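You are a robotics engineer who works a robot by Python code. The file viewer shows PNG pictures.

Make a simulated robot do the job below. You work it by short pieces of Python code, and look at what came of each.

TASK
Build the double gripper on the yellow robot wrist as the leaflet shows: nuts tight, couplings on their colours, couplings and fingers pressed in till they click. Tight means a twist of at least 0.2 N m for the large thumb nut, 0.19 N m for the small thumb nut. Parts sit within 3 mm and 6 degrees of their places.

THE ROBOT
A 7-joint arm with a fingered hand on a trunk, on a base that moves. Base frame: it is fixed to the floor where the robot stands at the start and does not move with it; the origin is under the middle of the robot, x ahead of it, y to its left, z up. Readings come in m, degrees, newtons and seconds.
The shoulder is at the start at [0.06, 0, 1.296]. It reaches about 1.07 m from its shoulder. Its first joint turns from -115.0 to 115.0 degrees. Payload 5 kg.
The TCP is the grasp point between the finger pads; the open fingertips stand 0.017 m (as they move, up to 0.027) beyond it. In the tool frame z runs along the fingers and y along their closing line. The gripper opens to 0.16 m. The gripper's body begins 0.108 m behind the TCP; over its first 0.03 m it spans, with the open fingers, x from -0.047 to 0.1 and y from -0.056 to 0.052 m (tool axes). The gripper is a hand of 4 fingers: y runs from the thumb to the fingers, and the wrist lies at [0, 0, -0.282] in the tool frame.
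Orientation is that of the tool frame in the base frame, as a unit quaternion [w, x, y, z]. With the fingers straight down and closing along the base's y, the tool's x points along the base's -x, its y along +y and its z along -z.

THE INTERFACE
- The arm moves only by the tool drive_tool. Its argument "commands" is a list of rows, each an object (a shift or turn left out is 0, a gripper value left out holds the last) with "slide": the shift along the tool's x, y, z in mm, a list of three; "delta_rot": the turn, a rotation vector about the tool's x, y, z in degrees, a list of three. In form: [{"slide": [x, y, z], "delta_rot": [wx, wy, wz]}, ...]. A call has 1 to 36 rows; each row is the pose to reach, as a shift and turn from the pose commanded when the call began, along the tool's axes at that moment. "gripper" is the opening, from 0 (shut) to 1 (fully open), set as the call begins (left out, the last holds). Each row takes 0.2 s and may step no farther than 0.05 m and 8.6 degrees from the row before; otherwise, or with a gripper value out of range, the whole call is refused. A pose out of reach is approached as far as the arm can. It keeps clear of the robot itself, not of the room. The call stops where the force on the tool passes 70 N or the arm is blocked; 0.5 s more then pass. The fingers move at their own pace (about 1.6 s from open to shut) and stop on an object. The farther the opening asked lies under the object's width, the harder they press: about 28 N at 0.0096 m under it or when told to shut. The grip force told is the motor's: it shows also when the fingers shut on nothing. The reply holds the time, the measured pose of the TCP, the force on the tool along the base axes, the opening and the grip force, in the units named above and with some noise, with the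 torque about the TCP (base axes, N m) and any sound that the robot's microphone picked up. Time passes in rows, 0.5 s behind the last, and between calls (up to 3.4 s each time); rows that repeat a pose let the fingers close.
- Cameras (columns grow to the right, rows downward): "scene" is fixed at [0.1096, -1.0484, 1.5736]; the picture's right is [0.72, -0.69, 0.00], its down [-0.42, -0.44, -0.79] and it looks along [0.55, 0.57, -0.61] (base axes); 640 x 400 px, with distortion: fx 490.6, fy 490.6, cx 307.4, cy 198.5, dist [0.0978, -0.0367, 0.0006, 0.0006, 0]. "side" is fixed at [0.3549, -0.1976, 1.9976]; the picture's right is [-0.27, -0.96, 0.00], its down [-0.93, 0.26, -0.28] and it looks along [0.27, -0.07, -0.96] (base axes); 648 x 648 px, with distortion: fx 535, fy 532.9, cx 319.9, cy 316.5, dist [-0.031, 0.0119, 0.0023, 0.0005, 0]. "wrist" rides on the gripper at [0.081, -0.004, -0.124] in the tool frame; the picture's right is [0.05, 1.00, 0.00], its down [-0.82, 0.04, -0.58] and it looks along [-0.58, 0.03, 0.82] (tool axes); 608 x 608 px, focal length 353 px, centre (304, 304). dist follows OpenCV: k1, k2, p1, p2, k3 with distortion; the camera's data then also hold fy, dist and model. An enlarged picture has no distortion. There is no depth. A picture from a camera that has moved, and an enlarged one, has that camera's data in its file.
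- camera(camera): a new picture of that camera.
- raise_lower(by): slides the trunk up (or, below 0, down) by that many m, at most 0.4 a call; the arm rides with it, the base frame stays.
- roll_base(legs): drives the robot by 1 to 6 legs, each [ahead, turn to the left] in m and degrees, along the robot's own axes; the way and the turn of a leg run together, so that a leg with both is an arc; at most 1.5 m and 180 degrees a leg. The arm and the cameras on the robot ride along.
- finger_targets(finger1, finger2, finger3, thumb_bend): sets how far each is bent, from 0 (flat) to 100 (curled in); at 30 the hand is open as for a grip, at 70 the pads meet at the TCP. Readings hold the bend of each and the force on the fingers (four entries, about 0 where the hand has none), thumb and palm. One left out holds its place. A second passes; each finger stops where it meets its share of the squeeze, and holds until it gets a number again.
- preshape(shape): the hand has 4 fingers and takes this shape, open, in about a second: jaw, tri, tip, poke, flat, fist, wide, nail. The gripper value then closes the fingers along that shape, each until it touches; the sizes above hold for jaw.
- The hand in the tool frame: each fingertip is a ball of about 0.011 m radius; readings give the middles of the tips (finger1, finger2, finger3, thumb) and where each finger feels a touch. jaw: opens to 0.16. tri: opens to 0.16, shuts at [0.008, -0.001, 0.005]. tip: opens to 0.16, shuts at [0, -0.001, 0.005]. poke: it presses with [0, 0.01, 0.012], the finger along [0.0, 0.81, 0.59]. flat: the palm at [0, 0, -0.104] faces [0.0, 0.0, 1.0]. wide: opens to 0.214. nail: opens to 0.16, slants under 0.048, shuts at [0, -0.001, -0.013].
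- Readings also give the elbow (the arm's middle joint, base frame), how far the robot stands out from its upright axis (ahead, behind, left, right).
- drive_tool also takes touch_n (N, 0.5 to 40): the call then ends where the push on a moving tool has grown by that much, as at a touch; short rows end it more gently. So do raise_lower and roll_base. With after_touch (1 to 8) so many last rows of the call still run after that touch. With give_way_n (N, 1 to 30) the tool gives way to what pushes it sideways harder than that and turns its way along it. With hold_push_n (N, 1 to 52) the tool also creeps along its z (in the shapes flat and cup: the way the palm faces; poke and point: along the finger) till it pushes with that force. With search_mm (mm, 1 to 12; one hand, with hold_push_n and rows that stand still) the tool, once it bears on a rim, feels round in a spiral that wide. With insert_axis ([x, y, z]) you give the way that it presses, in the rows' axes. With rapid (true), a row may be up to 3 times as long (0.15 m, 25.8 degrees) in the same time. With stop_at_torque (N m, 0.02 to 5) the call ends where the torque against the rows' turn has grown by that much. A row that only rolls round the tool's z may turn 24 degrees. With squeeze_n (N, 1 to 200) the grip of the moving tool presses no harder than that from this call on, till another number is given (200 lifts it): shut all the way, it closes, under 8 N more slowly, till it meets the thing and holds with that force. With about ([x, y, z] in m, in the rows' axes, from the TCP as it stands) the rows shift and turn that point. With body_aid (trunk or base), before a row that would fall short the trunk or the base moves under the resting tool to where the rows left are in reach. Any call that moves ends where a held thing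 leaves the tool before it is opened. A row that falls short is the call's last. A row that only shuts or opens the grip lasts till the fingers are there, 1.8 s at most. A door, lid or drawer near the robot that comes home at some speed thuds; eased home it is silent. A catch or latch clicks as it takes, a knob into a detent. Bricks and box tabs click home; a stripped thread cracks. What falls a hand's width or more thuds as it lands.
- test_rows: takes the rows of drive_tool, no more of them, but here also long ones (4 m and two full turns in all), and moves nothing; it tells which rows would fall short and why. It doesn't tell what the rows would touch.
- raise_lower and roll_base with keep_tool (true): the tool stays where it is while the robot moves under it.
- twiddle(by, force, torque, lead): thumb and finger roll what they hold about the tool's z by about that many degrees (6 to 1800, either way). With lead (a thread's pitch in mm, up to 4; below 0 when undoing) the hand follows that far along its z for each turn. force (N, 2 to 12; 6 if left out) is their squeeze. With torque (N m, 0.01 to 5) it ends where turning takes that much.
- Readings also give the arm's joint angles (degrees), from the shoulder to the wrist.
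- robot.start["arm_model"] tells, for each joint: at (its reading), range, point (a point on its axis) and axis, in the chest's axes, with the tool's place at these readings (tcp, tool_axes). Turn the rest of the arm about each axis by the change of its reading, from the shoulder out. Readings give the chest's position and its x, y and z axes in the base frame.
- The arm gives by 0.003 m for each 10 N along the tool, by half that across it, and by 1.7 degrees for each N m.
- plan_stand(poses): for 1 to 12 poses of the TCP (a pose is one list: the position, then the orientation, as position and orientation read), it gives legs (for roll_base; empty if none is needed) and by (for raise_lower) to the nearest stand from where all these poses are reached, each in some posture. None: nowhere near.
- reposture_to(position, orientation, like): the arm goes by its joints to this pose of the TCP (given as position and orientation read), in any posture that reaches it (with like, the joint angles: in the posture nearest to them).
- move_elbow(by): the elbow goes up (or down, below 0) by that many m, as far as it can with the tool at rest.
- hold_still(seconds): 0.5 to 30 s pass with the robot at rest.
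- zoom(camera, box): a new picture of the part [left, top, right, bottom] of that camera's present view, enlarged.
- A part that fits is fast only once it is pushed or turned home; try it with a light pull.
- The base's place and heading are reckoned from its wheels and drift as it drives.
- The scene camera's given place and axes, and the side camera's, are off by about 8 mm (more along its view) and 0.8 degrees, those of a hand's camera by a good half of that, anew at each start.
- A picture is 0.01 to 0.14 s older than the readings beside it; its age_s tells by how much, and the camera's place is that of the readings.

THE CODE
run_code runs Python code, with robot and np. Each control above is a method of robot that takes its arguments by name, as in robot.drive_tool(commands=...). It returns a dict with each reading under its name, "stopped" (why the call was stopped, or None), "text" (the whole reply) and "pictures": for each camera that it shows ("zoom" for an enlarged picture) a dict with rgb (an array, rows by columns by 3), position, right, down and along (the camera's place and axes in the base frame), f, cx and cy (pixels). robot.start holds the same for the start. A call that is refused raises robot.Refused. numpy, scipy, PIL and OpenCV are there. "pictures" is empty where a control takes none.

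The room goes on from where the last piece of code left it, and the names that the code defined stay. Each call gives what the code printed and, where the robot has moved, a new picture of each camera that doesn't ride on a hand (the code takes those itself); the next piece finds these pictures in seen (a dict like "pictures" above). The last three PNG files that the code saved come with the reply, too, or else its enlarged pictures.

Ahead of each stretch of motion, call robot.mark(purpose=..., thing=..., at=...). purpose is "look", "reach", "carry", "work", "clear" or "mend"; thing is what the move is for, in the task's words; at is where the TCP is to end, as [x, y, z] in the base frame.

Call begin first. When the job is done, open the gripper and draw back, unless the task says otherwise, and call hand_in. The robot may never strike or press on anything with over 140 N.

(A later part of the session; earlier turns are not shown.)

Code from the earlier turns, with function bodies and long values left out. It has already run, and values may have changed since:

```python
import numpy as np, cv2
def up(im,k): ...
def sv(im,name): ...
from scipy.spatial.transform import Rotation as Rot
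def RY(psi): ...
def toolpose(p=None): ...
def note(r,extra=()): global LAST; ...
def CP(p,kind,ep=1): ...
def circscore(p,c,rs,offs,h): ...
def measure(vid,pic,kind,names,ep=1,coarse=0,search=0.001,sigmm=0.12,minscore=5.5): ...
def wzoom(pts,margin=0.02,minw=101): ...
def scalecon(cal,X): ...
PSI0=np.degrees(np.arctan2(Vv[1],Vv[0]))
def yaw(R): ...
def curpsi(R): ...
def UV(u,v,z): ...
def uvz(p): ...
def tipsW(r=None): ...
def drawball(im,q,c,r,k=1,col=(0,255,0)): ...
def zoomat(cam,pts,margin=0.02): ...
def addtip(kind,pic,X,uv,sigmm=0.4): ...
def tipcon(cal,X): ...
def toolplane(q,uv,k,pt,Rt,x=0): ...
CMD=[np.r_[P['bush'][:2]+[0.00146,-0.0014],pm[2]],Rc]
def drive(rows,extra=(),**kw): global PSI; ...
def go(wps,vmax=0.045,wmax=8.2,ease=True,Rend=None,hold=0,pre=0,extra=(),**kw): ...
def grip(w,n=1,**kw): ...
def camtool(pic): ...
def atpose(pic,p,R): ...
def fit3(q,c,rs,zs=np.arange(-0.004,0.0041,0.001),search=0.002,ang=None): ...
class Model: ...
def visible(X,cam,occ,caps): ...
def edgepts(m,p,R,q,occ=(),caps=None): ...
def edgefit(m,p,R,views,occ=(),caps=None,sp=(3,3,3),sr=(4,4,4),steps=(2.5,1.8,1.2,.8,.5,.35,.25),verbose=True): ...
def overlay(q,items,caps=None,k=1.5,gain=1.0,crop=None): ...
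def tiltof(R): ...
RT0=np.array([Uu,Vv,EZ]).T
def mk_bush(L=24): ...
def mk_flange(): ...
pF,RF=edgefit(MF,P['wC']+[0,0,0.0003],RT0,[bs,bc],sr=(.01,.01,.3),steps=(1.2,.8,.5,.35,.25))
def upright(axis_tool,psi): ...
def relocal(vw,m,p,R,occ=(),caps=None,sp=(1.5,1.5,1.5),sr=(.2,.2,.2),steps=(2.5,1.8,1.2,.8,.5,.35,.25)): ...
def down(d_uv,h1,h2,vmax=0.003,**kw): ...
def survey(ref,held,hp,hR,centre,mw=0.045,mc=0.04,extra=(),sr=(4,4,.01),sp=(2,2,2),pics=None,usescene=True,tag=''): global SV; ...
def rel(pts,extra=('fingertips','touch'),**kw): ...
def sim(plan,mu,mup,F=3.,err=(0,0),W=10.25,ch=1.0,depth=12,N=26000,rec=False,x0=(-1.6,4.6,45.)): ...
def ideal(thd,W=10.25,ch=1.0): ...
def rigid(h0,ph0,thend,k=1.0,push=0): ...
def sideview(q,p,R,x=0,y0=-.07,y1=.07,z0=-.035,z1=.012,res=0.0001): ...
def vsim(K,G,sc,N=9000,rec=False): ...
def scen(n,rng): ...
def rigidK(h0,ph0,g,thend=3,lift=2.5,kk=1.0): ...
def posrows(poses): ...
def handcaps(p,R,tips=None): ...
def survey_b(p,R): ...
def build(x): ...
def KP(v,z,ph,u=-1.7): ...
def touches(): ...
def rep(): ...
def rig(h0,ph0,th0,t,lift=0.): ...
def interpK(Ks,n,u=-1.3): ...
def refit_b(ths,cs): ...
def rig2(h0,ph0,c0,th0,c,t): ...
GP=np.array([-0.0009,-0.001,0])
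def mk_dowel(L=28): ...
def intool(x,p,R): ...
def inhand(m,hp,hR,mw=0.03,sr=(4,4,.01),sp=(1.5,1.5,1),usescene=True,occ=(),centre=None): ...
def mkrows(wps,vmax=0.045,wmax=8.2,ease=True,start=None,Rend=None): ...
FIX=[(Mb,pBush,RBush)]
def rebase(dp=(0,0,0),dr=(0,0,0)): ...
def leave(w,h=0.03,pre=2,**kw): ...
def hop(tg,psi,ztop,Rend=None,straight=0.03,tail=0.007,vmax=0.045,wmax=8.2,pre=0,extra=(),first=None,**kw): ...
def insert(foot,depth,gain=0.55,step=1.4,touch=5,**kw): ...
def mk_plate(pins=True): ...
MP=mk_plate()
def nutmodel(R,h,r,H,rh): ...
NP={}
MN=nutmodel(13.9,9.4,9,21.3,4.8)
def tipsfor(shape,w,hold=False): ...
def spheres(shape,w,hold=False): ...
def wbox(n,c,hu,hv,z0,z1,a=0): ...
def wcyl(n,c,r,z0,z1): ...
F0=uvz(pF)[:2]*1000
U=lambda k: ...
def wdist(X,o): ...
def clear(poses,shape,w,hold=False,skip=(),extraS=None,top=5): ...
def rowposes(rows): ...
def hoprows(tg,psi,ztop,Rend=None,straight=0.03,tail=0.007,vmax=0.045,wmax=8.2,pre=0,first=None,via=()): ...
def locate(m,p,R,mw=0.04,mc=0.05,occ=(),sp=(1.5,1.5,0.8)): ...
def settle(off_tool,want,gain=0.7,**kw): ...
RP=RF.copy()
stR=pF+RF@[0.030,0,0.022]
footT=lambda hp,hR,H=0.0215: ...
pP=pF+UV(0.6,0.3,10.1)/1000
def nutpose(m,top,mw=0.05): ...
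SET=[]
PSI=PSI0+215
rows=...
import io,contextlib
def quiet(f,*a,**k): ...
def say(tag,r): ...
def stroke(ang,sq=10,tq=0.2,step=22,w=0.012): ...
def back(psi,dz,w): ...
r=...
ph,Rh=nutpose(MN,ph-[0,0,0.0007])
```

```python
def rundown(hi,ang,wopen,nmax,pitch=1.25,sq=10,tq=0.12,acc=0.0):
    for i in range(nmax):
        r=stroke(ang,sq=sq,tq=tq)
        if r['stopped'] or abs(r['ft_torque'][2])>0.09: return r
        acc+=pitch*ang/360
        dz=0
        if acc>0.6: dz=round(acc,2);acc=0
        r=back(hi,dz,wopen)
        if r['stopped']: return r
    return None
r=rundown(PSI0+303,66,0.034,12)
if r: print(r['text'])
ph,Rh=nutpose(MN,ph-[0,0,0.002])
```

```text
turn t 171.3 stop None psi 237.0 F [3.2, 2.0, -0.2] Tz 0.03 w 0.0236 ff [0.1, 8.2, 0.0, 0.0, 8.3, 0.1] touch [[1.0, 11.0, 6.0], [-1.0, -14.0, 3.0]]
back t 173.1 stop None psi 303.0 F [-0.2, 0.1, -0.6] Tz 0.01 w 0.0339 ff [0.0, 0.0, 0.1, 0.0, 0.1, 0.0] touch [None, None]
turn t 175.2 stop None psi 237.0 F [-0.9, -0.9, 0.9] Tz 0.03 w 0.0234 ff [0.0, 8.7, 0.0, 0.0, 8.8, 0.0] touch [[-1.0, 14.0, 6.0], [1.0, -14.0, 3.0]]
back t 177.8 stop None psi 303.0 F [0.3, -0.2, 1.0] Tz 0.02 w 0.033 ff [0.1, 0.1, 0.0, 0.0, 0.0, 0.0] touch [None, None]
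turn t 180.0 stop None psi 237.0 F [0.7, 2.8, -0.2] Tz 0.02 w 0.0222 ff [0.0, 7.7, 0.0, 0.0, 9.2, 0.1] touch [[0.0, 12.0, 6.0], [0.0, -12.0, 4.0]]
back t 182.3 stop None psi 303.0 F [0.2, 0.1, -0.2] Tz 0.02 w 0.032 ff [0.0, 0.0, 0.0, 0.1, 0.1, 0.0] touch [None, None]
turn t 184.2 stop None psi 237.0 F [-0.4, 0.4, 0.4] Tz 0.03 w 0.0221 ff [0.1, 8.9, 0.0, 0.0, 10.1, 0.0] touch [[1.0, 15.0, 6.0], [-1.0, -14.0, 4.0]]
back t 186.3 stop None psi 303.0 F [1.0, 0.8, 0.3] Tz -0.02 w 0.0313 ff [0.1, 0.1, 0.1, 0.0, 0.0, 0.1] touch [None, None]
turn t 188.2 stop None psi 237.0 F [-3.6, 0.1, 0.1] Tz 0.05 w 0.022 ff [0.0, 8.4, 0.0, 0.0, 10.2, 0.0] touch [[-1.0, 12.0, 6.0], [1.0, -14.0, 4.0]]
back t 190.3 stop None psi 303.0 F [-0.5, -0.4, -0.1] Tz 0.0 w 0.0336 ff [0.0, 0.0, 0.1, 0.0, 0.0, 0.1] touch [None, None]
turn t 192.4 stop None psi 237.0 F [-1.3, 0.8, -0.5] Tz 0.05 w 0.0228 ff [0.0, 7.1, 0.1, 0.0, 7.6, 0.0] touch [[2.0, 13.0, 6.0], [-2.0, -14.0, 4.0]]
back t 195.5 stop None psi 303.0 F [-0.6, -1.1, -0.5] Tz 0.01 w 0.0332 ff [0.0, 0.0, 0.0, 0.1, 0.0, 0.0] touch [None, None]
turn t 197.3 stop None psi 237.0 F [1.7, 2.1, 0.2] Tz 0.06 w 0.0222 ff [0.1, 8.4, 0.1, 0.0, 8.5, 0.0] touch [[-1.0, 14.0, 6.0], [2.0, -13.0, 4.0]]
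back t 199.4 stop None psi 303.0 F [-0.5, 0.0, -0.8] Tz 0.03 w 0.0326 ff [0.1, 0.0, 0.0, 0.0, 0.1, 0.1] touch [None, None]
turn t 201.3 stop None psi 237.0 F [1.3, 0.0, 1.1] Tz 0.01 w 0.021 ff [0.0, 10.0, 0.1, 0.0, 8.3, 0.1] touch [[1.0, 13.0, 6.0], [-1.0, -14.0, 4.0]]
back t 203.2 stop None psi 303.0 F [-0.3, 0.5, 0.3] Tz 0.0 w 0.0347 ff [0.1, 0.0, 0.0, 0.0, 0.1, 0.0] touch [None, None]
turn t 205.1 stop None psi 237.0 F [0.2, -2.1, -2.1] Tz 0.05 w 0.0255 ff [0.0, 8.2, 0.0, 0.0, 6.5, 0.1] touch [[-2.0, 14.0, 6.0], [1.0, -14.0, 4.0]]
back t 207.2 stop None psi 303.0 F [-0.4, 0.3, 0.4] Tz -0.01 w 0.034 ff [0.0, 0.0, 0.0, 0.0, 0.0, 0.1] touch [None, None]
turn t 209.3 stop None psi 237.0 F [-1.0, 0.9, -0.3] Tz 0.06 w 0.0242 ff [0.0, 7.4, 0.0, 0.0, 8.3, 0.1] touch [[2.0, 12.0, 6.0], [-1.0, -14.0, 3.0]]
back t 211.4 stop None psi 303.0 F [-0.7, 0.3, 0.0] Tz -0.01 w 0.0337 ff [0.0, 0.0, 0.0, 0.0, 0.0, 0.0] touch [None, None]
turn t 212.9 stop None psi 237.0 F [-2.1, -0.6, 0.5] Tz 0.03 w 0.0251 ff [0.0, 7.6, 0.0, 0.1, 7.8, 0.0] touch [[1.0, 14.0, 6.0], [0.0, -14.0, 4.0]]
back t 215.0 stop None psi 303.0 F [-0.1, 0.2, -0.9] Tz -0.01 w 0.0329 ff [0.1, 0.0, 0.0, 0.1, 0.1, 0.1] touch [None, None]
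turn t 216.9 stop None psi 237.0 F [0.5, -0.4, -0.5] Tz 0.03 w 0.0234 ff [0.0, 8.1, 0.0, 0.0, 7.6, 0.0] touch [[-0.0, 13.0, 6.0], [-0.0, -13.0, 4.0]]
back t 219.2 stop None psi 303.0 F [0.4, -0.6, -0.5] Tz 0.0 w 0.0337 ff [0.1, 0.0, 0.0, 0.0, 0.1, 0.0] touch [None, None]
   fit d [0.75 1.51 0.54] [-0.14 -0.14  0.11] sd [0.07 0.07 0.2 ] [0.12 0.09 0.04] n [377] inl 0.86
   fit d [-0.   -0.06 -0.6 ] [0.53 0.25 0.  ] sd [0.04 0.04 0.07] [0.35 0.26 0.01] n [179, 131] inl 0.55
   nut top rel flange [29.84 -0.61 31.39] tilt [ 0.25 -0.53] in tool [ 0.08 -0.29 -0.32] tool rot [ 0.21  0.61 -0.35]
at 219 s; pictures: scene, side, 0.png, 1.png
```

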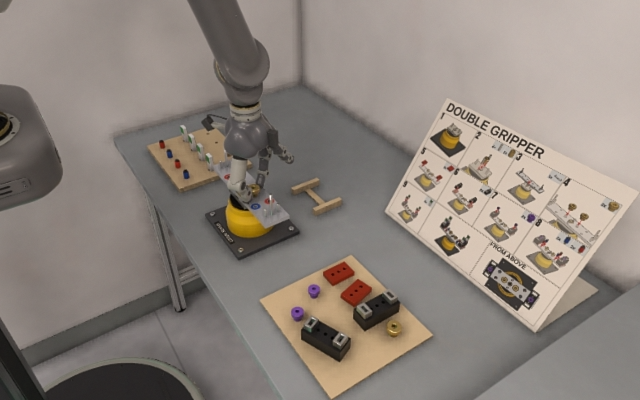

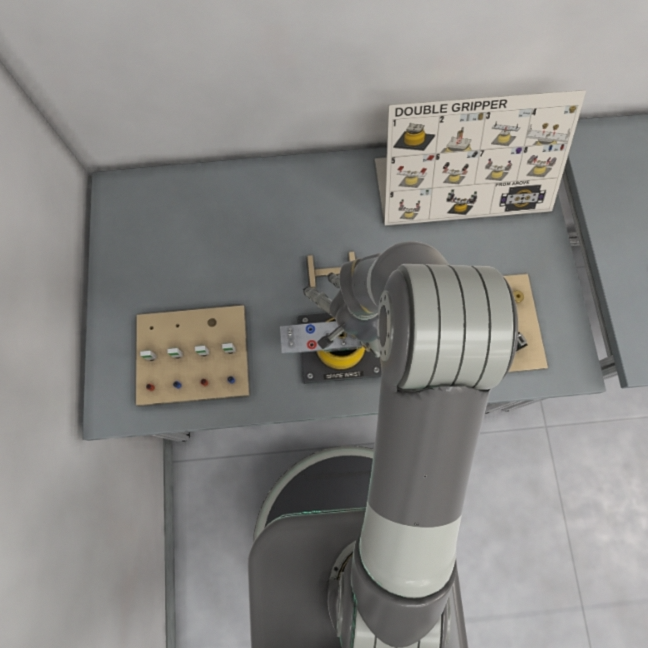

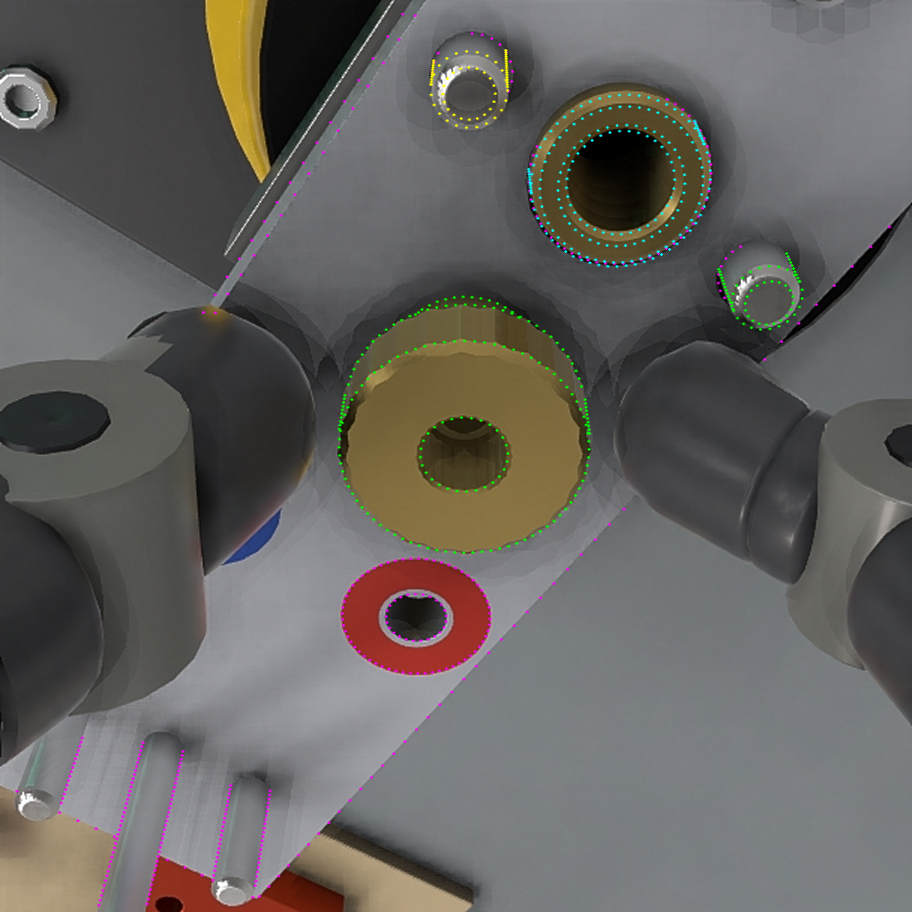

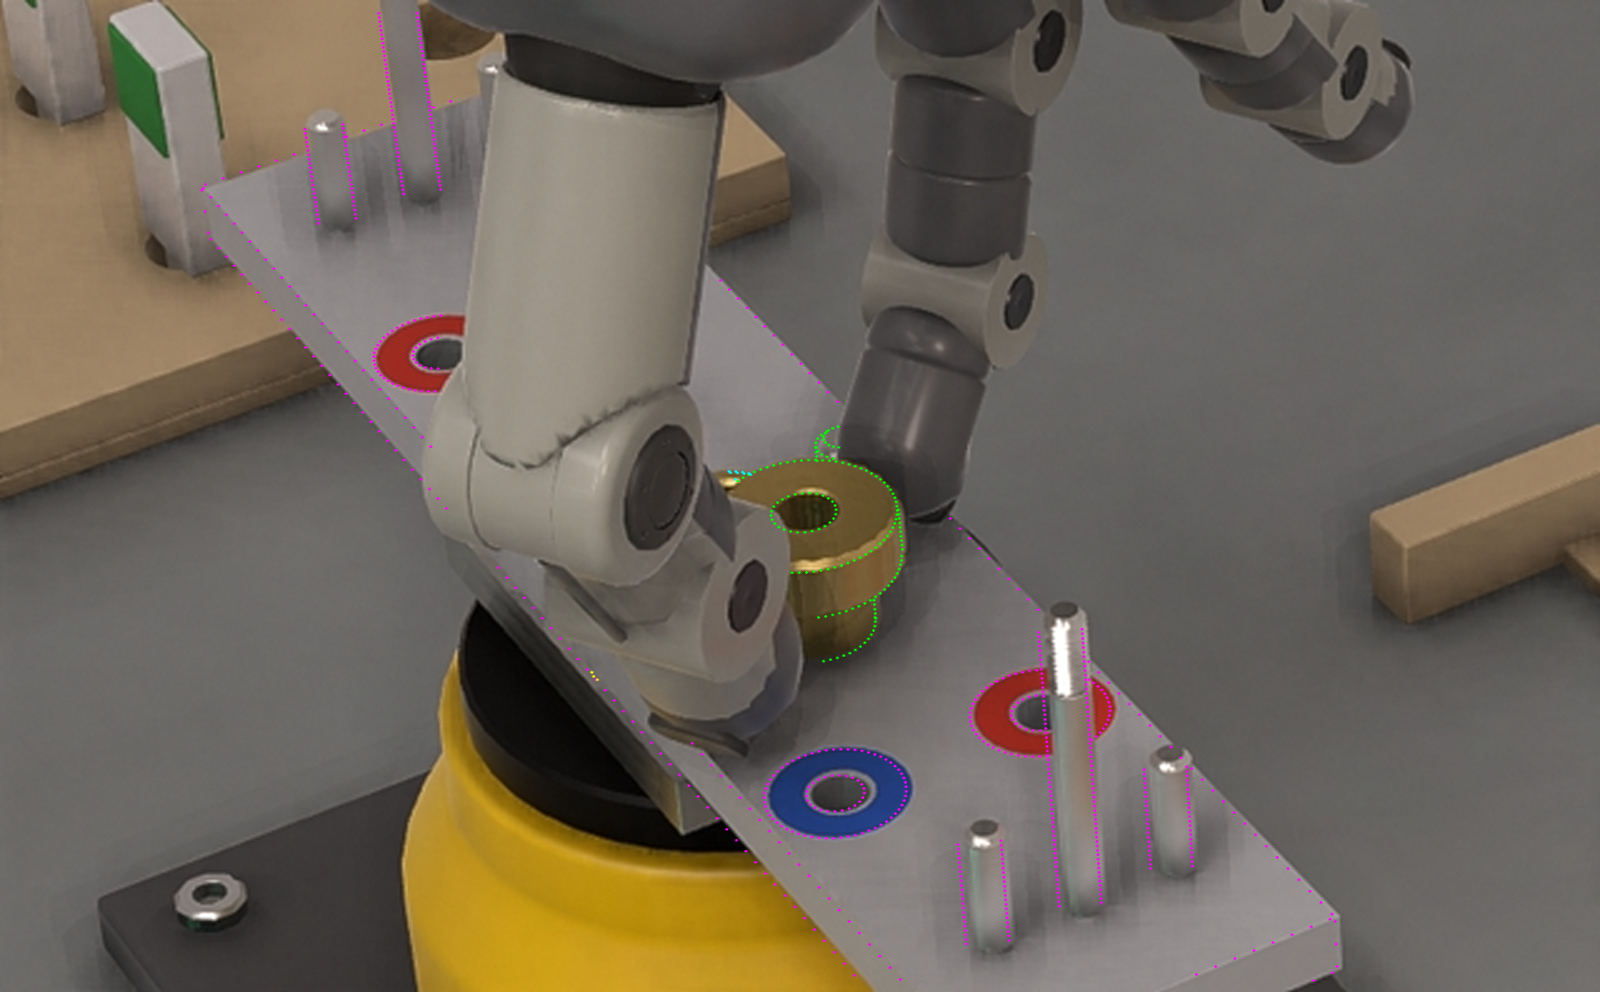

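```python
for i in range(3):
    r=stroke(66,sq=18,tq=0.27,step=8.3)
    print('   T',r['ft_torque'],[l for l in r['text'].split('\n') if 'sound' in l or 'heard' in l])
    if r['stopped'] or abs(r['ft_torque'][2])>0.1: break
    r=back(PSI0+303,0,0.034)
print(r['text'])
```

```text
turn t 222.0 stop None psi 237.0 F [0.9, -2.2, -0.1] Tz 0.04 w 0.0236 ff [0.0, 16.2, 0.1, 0.0, 14.3, 0.0] touch [[2.0, 13.0, 6.0], [-2.0, -14.0, 4.0]]
   T [-0.04, -0.08, 0.04] []
back t 223.9 stop None psi 303.0 F [0.0, -0.4, -0.6] Tz 0.0 w 0.0348 ff [0.0, 0.0, 0.1, 0.0, 0.1, 0.0] touch [None, None]
turn t 226.7 stop None psi 237.0 F [-3.0, -2.0, 0.9] Tz -0.01 w 0.0234 ff [0.1, 15.1, 0.1, 0.1, 15.8, 0.0] touch [[-0.0, 13.0, 5.0], [1.0, -13.0, 4.0]]
   T [-0.04, -0.02, -0.01] []
back t 228.6 stop None psi 303.0 F [-0.8, -0.1, -0.3] Tz -0.03 w 0.0348 ff [0.0, 0.0, 0.0, 0.0, 0.0, 0.0] touch [None, None]
turn t 231.8 stop None psi 237.0 F [-1.1, 0.1, -1.2] Tz 0.0 w 0.023 ff [0.1, 15.2, 0.0, 0.1, 15.9, 0.0] touch [[0.0, 14.0, 5.0], [-1.0, -13.0, 4.0]]
   T [-0.03, -0.03, 0.0] []
back t 234.5 stop None psi 303.0 F [1.0, -0.4, 0.0] Tz -0.01 w 0.0341 ff [0.1, 0.0, 0.0, 0.1, 0.0, 0.0] touch [None, None]
time: 234.5
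position: [0.6035, -0.3439, 0.931]
orientation: [-0.001, 0.559, 0.829, 0.006]
ft_force: [1.0, -0.4, 0.0]
ft_torque: [0.01, 0.0, -0.01]
grip_width: 0.0341
grip_force: 0.1
shape: tip
bend: [3.0, 62.0, 1.0, 62.0]
finger forces: [0.1, 0.0, 0.0, 0.1, 0.0, 0.0]
fingertips: [[0.0296, 0.122, -0.0129], [0.0004, 0.0277, 0.006], [-0.03, 0.1248, -0.0134], [0.0001, -0.03, 0.0042]]
joint angles: [9.9, 39.3, 7.2, 121.9, -17.4, 22.5, -32.2]
elbow: [0.4333, -0.3281, 1.5688]
joints allow a turn about the tool's z of: [290.0, -180.0]
trunk travel left (down, up): [-0.904, 0.086]
robot x, y, heading: [0.117, -0.2239, -11.7]
stands out: [0.639, 0.302, 0.345, 0.345]
chest position: [0.1182, -0.2231, 1.294]
chest axes: [[0.9804, -0.1969, -0.0002], [0.1969, 0.9804, -0.0001], [0.0002, 0.0, 1.0]]
at 235 s; pictures: scene, side
```

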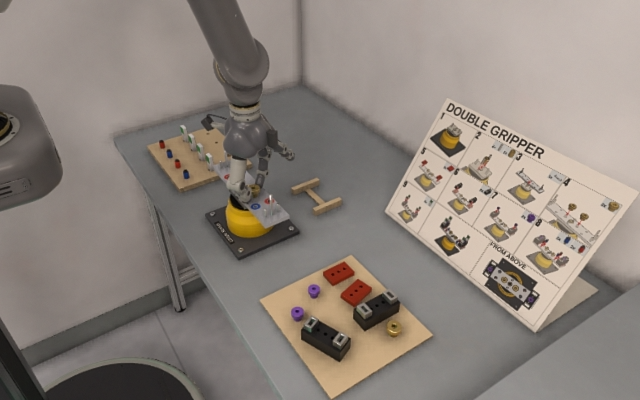

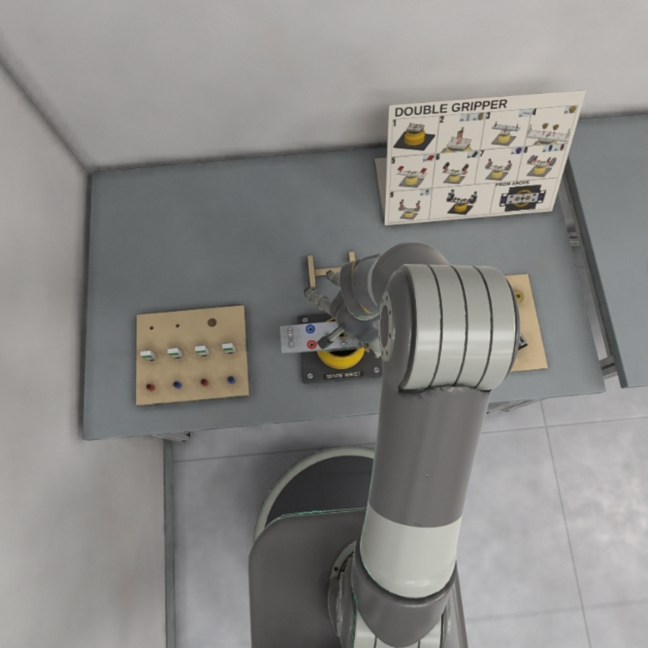

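```python
ph,Rh=nutpose(MN,ph-[0,0,0.0005])
zc=zoomat('scene',[stR],0.02);sv(up(zc['rgb'],2),'2.png')
```

```text
fit d [-1.06  1.59  0.68] [-0.09 -0.09  0.2 ] sd [0.07 0.06 0.2 ] [0.12 0.1  0.04] n [384] inl 0.86
   fit d [-0.06  0.08 -0.3 ] [ 0.5  -0.34  0.  ] sd [0.04 0.05 0.08] [0.39 0.33 0.01] n [165, 122] inl 0.55
   nut top rel flange [29.78 -0.53 30.6 ] tilt [-0.34 -0.5 ] in tool [-1.12  0.21  0.55] tool rot [ 0.15  0.61 -0.55]
at 235 s; pictures: 0.png, 1.png, 2.png
```

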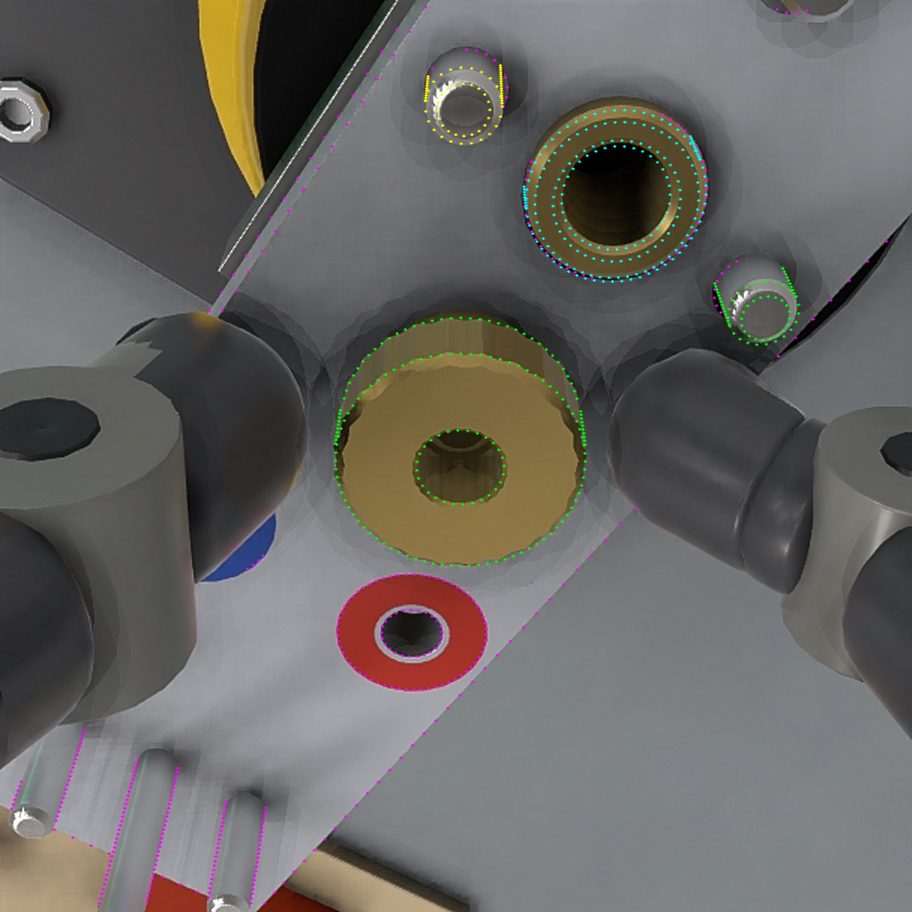

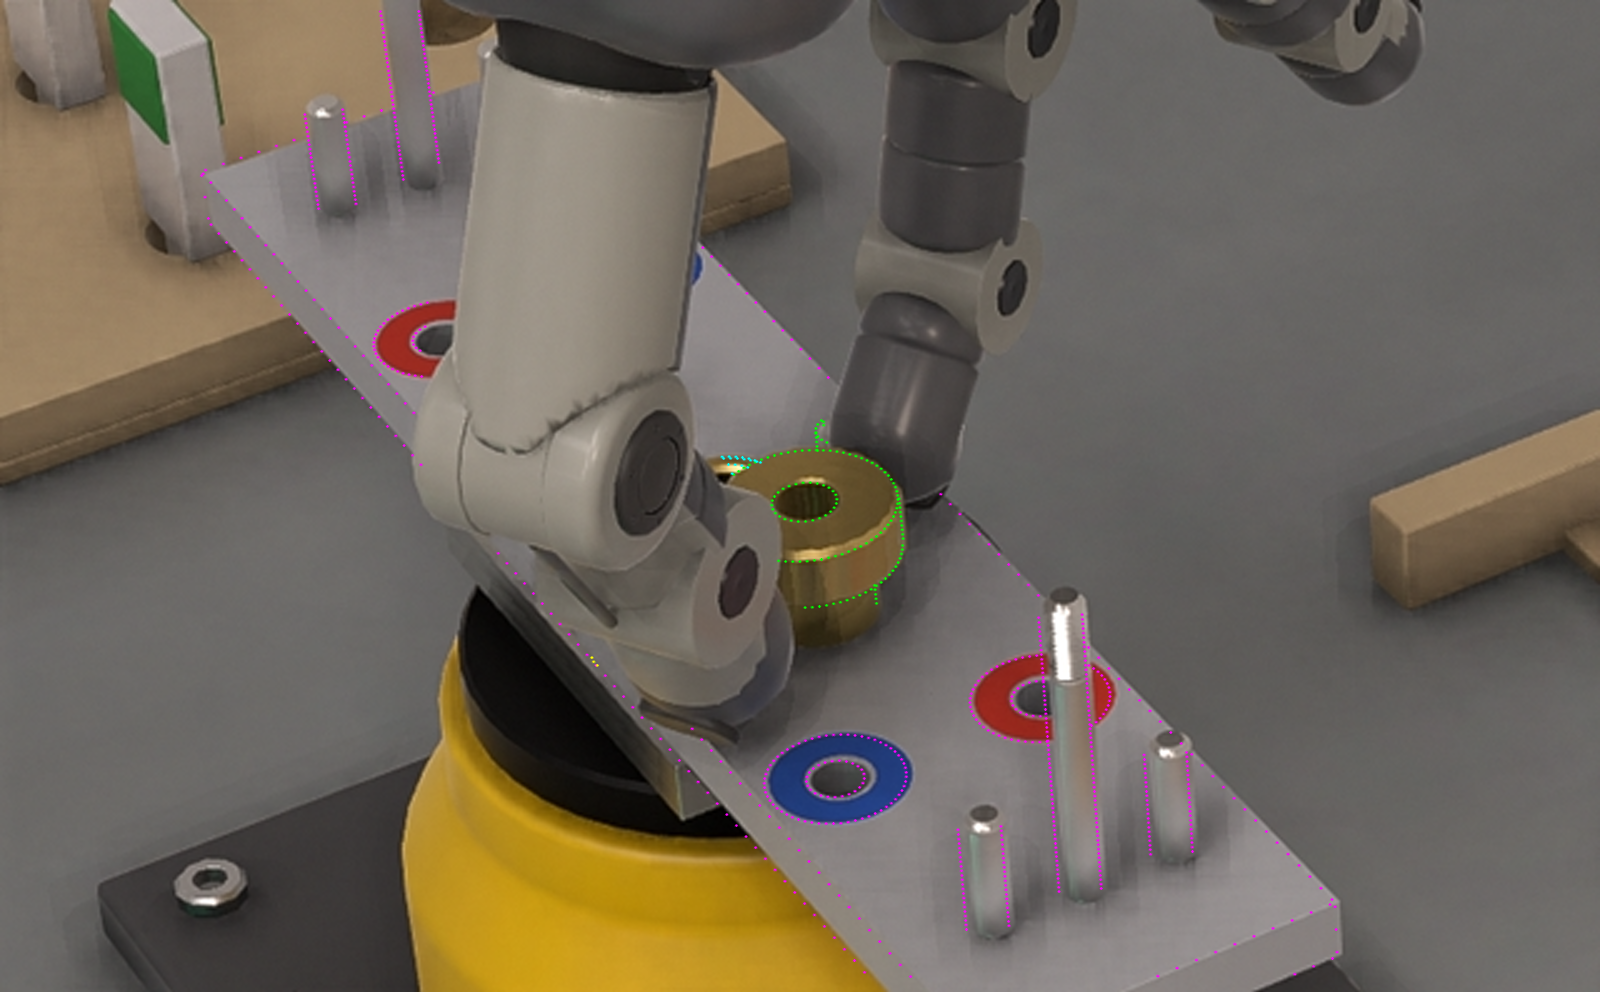

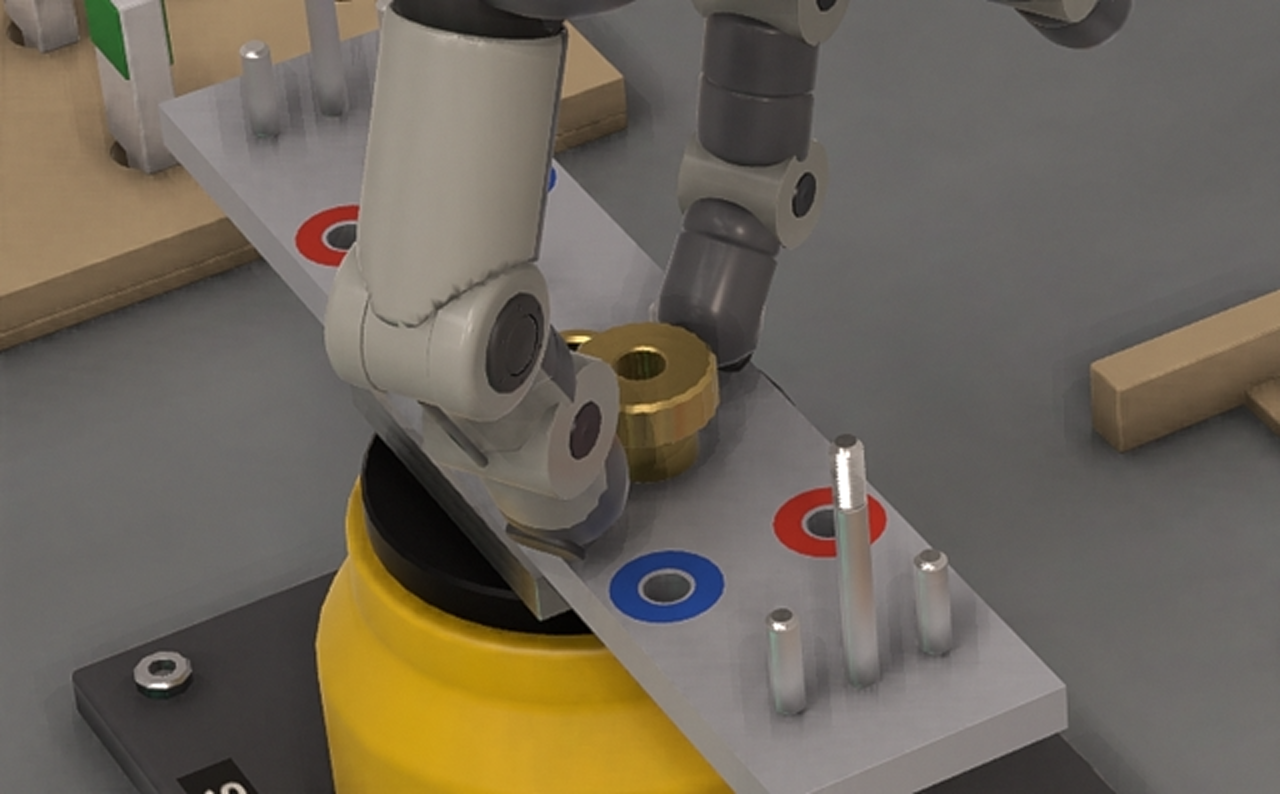

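```python
for i in range(2):
    r=stroke(66,sq=18,tq=0.27,step=8.3)
    print('   T',r['ft_torque'],[l for l in r['text'].split('\n') if 'sound' in l or 'heard' in l])
    if r['stopped'] or abs(r['ft_torque'][2])>0.1: break
    r=back(PSI0+303,0,0.034)
print(r['text'])
ph,Rh=nutpose(MN,ph-[0,0,0.0003])
```

```text
turn t 237.9 stop None psi 237.0 F [1.1, -0.1, -2.4] Tz 0.05 w 0.0248 ff [0.1, 14.6, 0.0, 0.0, 14.8, 0.0] touch [[-2.0, 14.0, 5.0], [2.0, -13.0, 3.0]]
   T [-0.02, -0.03, 0.05] []
back t 239.8 stop None psi 303.0 F [-0.3, 0.4, -0.3] Tz -0.02 w 0.0351 ff [0.1, 0.1, 0.0, 0.0, 0.1, 0.0] touch [None, None]
turn t 243.1 stop stopped in row 9: the torque grew by the amount asked; the commanded pose is now the measured one psi 237.8 F [-0.2, -0.7, 0.4] Tz 0.27 w 0.0242 ff [0.0, 18.3, 0.0, 0.0, 18.6, 0.1] touch [[-2.0, 13.0, 4.0], [2.0, -13.0, 2.0]]
   T [-0.01, -0.04, 0.27] []
time: 243.1
position: [0.6019, -0.3464, 0.9309]
orientation: [-0.001, 0.917, 0.399, 0.004]
ft_force: [-0.2, -0.7, 0.4]
ft_torque: [-0.01, -0.04, 0.27]
grip_width: 0.0242
grip_force: 17.6
shape: tip
bend: [26.0, 65.0, 27.0, 64.0]
finger forces: [0.0, 18.3, 0.0, 0.0, 18.6, 0.1]
fingertips: [[0.0303, 0.0959, 0.004], [-0.0004, 0.022, 0.0044], [-0.03, 0.0936, 0.0054], [-0.0001, -0.0228, 0.0036]]
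touch: [-, [-0.0017, 0.013, 0.0045], -, [0.0021, -0.0132, 0.0025]]
joint angles: [-1.9, 39.0, -6.1, 122.1, 7.4, 22.3, 10.8]
elbow: [0.4458, -0.2828, 1.5711]
joints allow a turn about the tool's z of: [220.0, -240.0]
trunk travel left (down, up): [-0.904, 0.086]
robot x, y, heading: [0.117, -0.2239, -11.7]
stands out: [0.614, 0.302, 0.345, 0.345]
chest position: [0.118, -0.2231, 1.294]
chest axes: [[0.9804, -0.1969, 0.0], [0.1969, 0.9804, 0.0], [0.0, 0.0, 1.0]]
stopped in row 9: the torque grew by the amount asked; the commanded pose is now the measured one
   fit d [0.21 0.43 0.63] [ 0.04  0.27 -0.14] sd [0.09 0.07 0.24] [0.13 0.1  0.04] n [373] inl 0.82
   fit d [-0.08  0.06  0.2 ] [ 0.33  0.13 -0.  ] sd [0.05 0.05 0.06] [0.4  0.35 0.01] n [116, 117] inl 0.55
   nut top rel flange [29.7  -0.47 30.49] tilt [ 0.13 -0.33] in tool [0.82 0.17 0.81] tool rot [0.16 0.01 0.18]
at 243 s; pictures: scene, side, 0.png, 1.png
```

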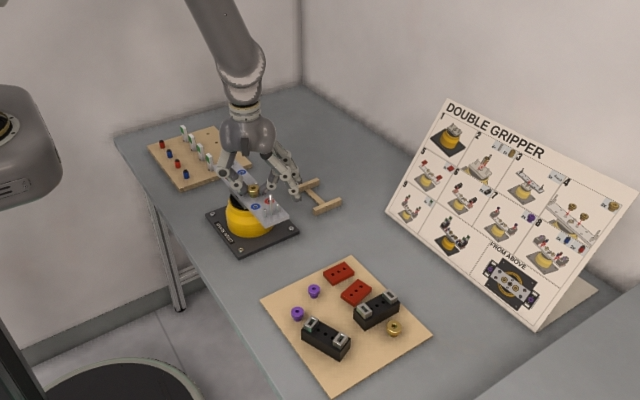

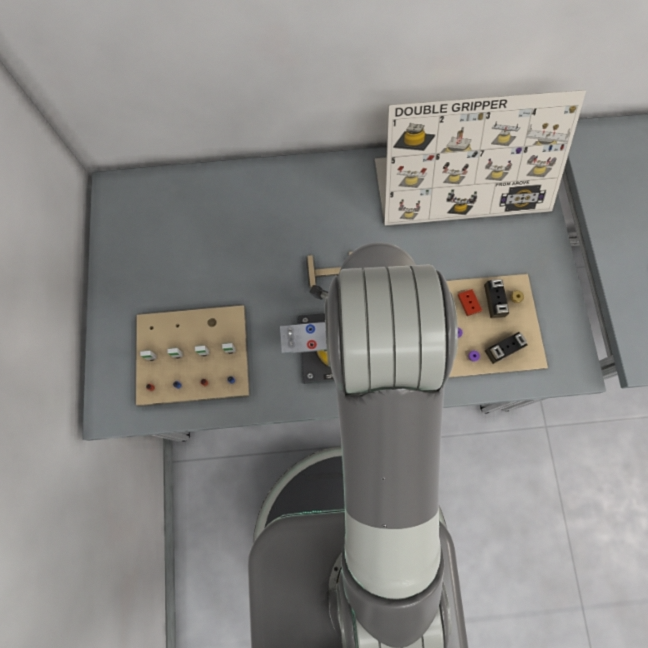

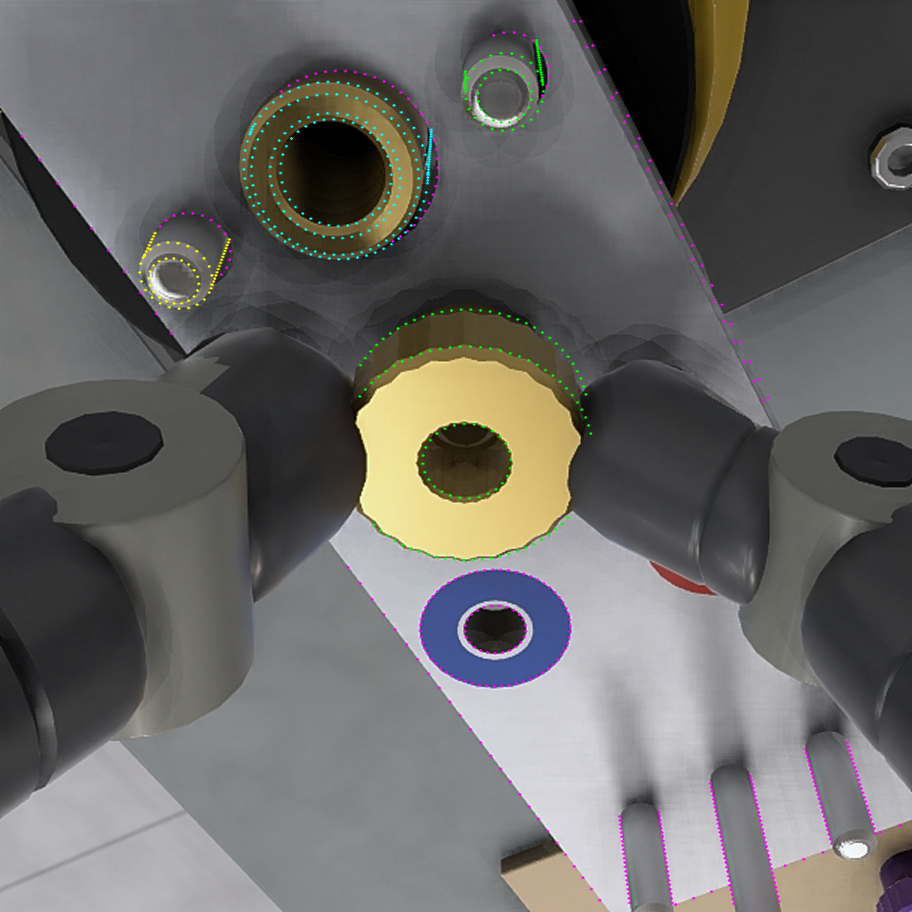

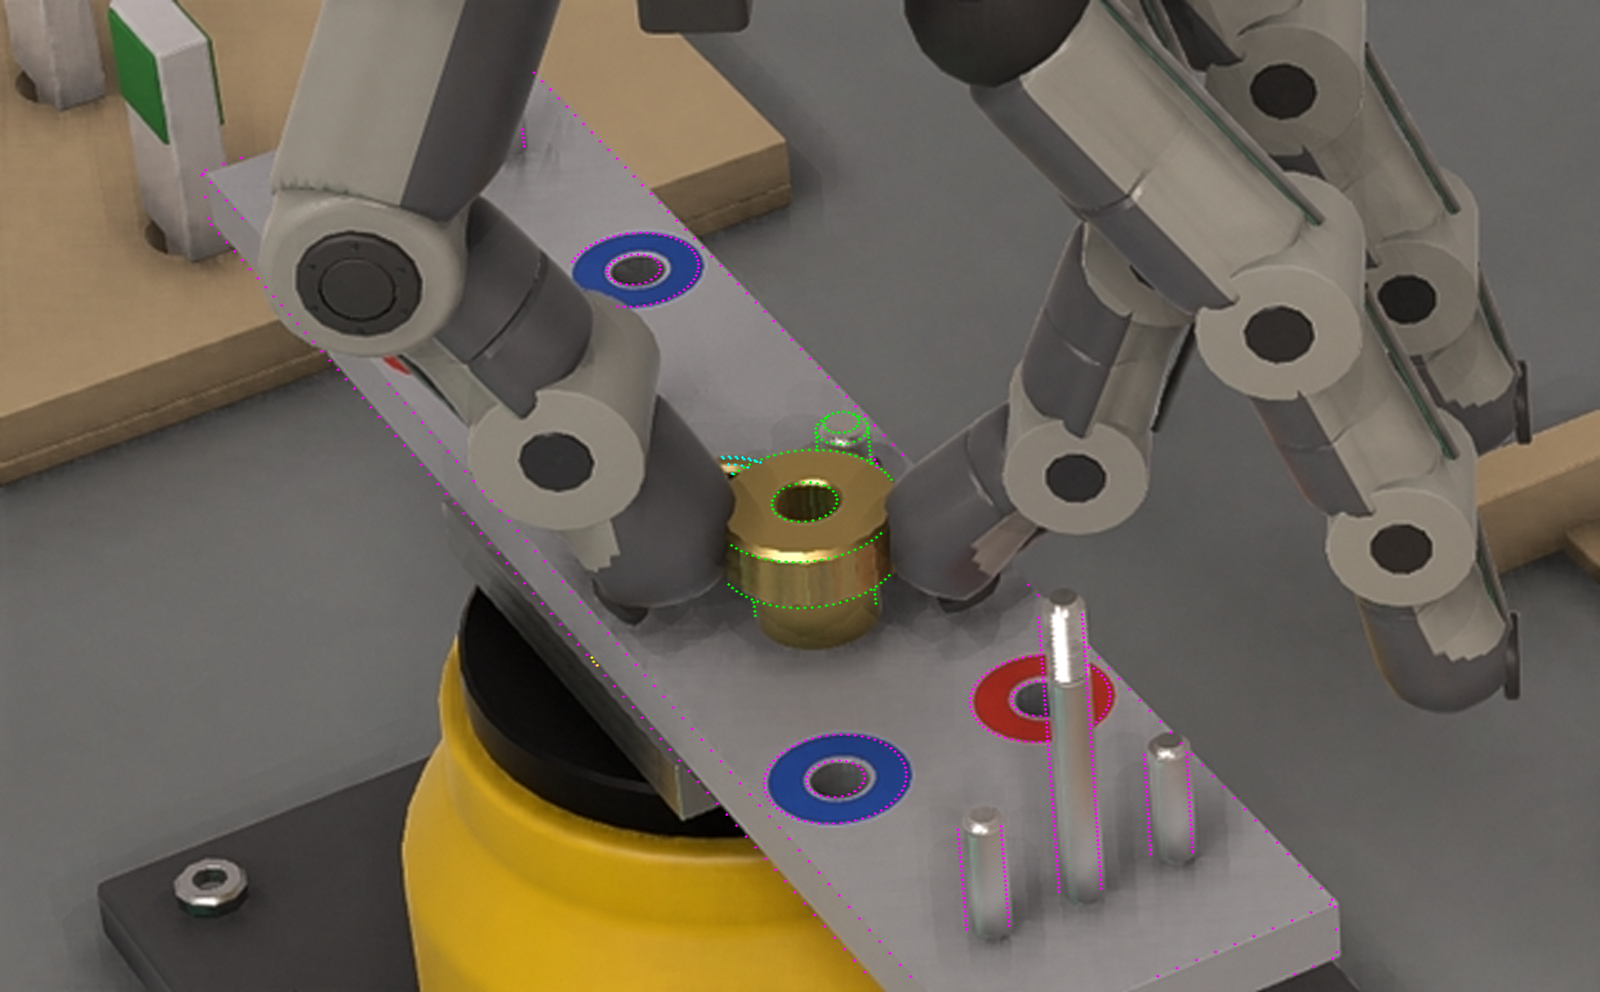

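```python
NUTR=(MN,ph,RT0);SET=[NUTR];wcyl('nutR',F0+[30,0],14,910,931.2)
robot.mark(purpose='clear',thing='large thumb nut',at=[float(x) for x in CMD[0]+[0,0,0.06]])
psi=PSI0+270;tg=NP['L1']+[0,0,-0.0002]-RY(psi)@GP
rows=hoprows(tg,psi,1.008,first=0.03,pre=1)
print(len(rows),clear(rowposes(rows)[5:],'tip',0.042,skip=['L1'],top=7),clear([(tg,RY(psi))],'tip',0.028,True,skip=['L1']))
```

```text
21 [('tray', (2.3, 'nail1', 58)), ('table', (6.3, 'nail1', 58)), ('nutR', (6.6, 'f20', 0)), ('dowel-1', (8.4, 'th0', 0)), ('plate', (13.5, 'nail1', 0)), ('g1', (16.4, 'th1', 58)), ('bush', (18.0, 'th0', 0))] [('tray', (2.3, 'nail1', 0)), ('table', (6.3, 'nail1', 0)), ('g1', (16.4, 'th1', 0)), ('g1sN', (20.8, 'th1', 0)), ('g1sF', (24.2, 'f21', 0))]
at 243 s; pictures: none, as the robot has not moved
```

```python
robot.mark(purpose='clear',thing='large thumb nut',at=[float(x) for x in CMD[0]+[0,0,0.04]])
r=go([(CMD[0]+[0,0,0.04],PSI)],vmax=0.02,pre=1,gripper=0.042/0.16,Rend=RY(PSI),extra=('touch',))
robot.mark(purpose='reach',thing='large thumb nut',at=[float(x) for x in tg])
rows=hoprows(tg,psi,1.008)
print(len(rows),clear(rowposes(rows),'tip',0.042,skip=['L1'],top=7))
r=drive(rows,('fingertips','touch'))
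pt2,Rt2=locate(MN,NP['L1'],RT0)
```

```text
t 246.1 stop None pos [0.6006, -0.3464, 0.97] F [0.5, -0.8, -0.5] T [-0.01, 0.03, 0.0] w 0.0424 gf 0.1 ff [0.1, 0.1, 0.0, 0.0, 0.0, 0.0]
   | joints allow a turn about the tool's z of: [230.0, -240.0]
   rows 6 uvz [230.   654.3  969.77] meas-cmd uvz [ 1.45 -2.06 -2.12] rot [ 0.02  0.34 -0.65] psi-PSI0 237.18 j [-3.4, 33.6, -8.0, 123.1, 5.1, 27.6, 10.6]
18 [('tray', (2.3, 'nail1', 54)), ('table', (6.3, 'nail1', 54)), ('g1', (16.4, 'th1', 54)), ('g1sN', (21.0, 'th1', 49)), ('endstud+1', (24.3, 'th0', 9)), ('g1sF', (25.5, 'f20', 41)), ('nutR', (26.3, 'f20', 0))]
t 250.1 stop None pos [0.6021, -0.7439, 0.8248] F [0.0, -0.9, 4.9] T [0.01, 0.05, 0.03] w 0.0424 gf 0.1 ff [0.0, 2.0, 0.0, 0.0, 2.8, 0.1]
   | fingertips: [[0.03, 0.1241, -0.0147], [0.0001, 0.0322, 0.0067], [-0.0296, 0.1255, -0.0153], [-0.0004, -0.0327, 0.0038]]
   | touch: [-, [-0.004, 0.0316, 0.0188], -, [-0.0066, -0.0373, 0.0183]]
   | joints allow a turn about the tool's z of: [270.0, -140.0]
   rows 18 uvz [621.41 729.09 826.43] meas-cmd uvz [ 1.4  -3.58 -0.37] rot [ 0.33  0.35 -0.48] psi-PSI0 269.52 j [38.6, 71.6, -0.6, 68.0, -10.5, 47.0, -52.6]
   fit d [-0.02  0.14  0.13] [ 0.03 -0.05 -0.  ] sd [0.12 0.03 0.2 ] [0.18 0.15 0.2 ] n [179] inl 0.53
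   part in tool [-0.66  1.13 -0.82] tool-cmd [ 0.23 -2.13 -0.63]
at 250 s; pictures: scene, side, 0.png, 1.png
```

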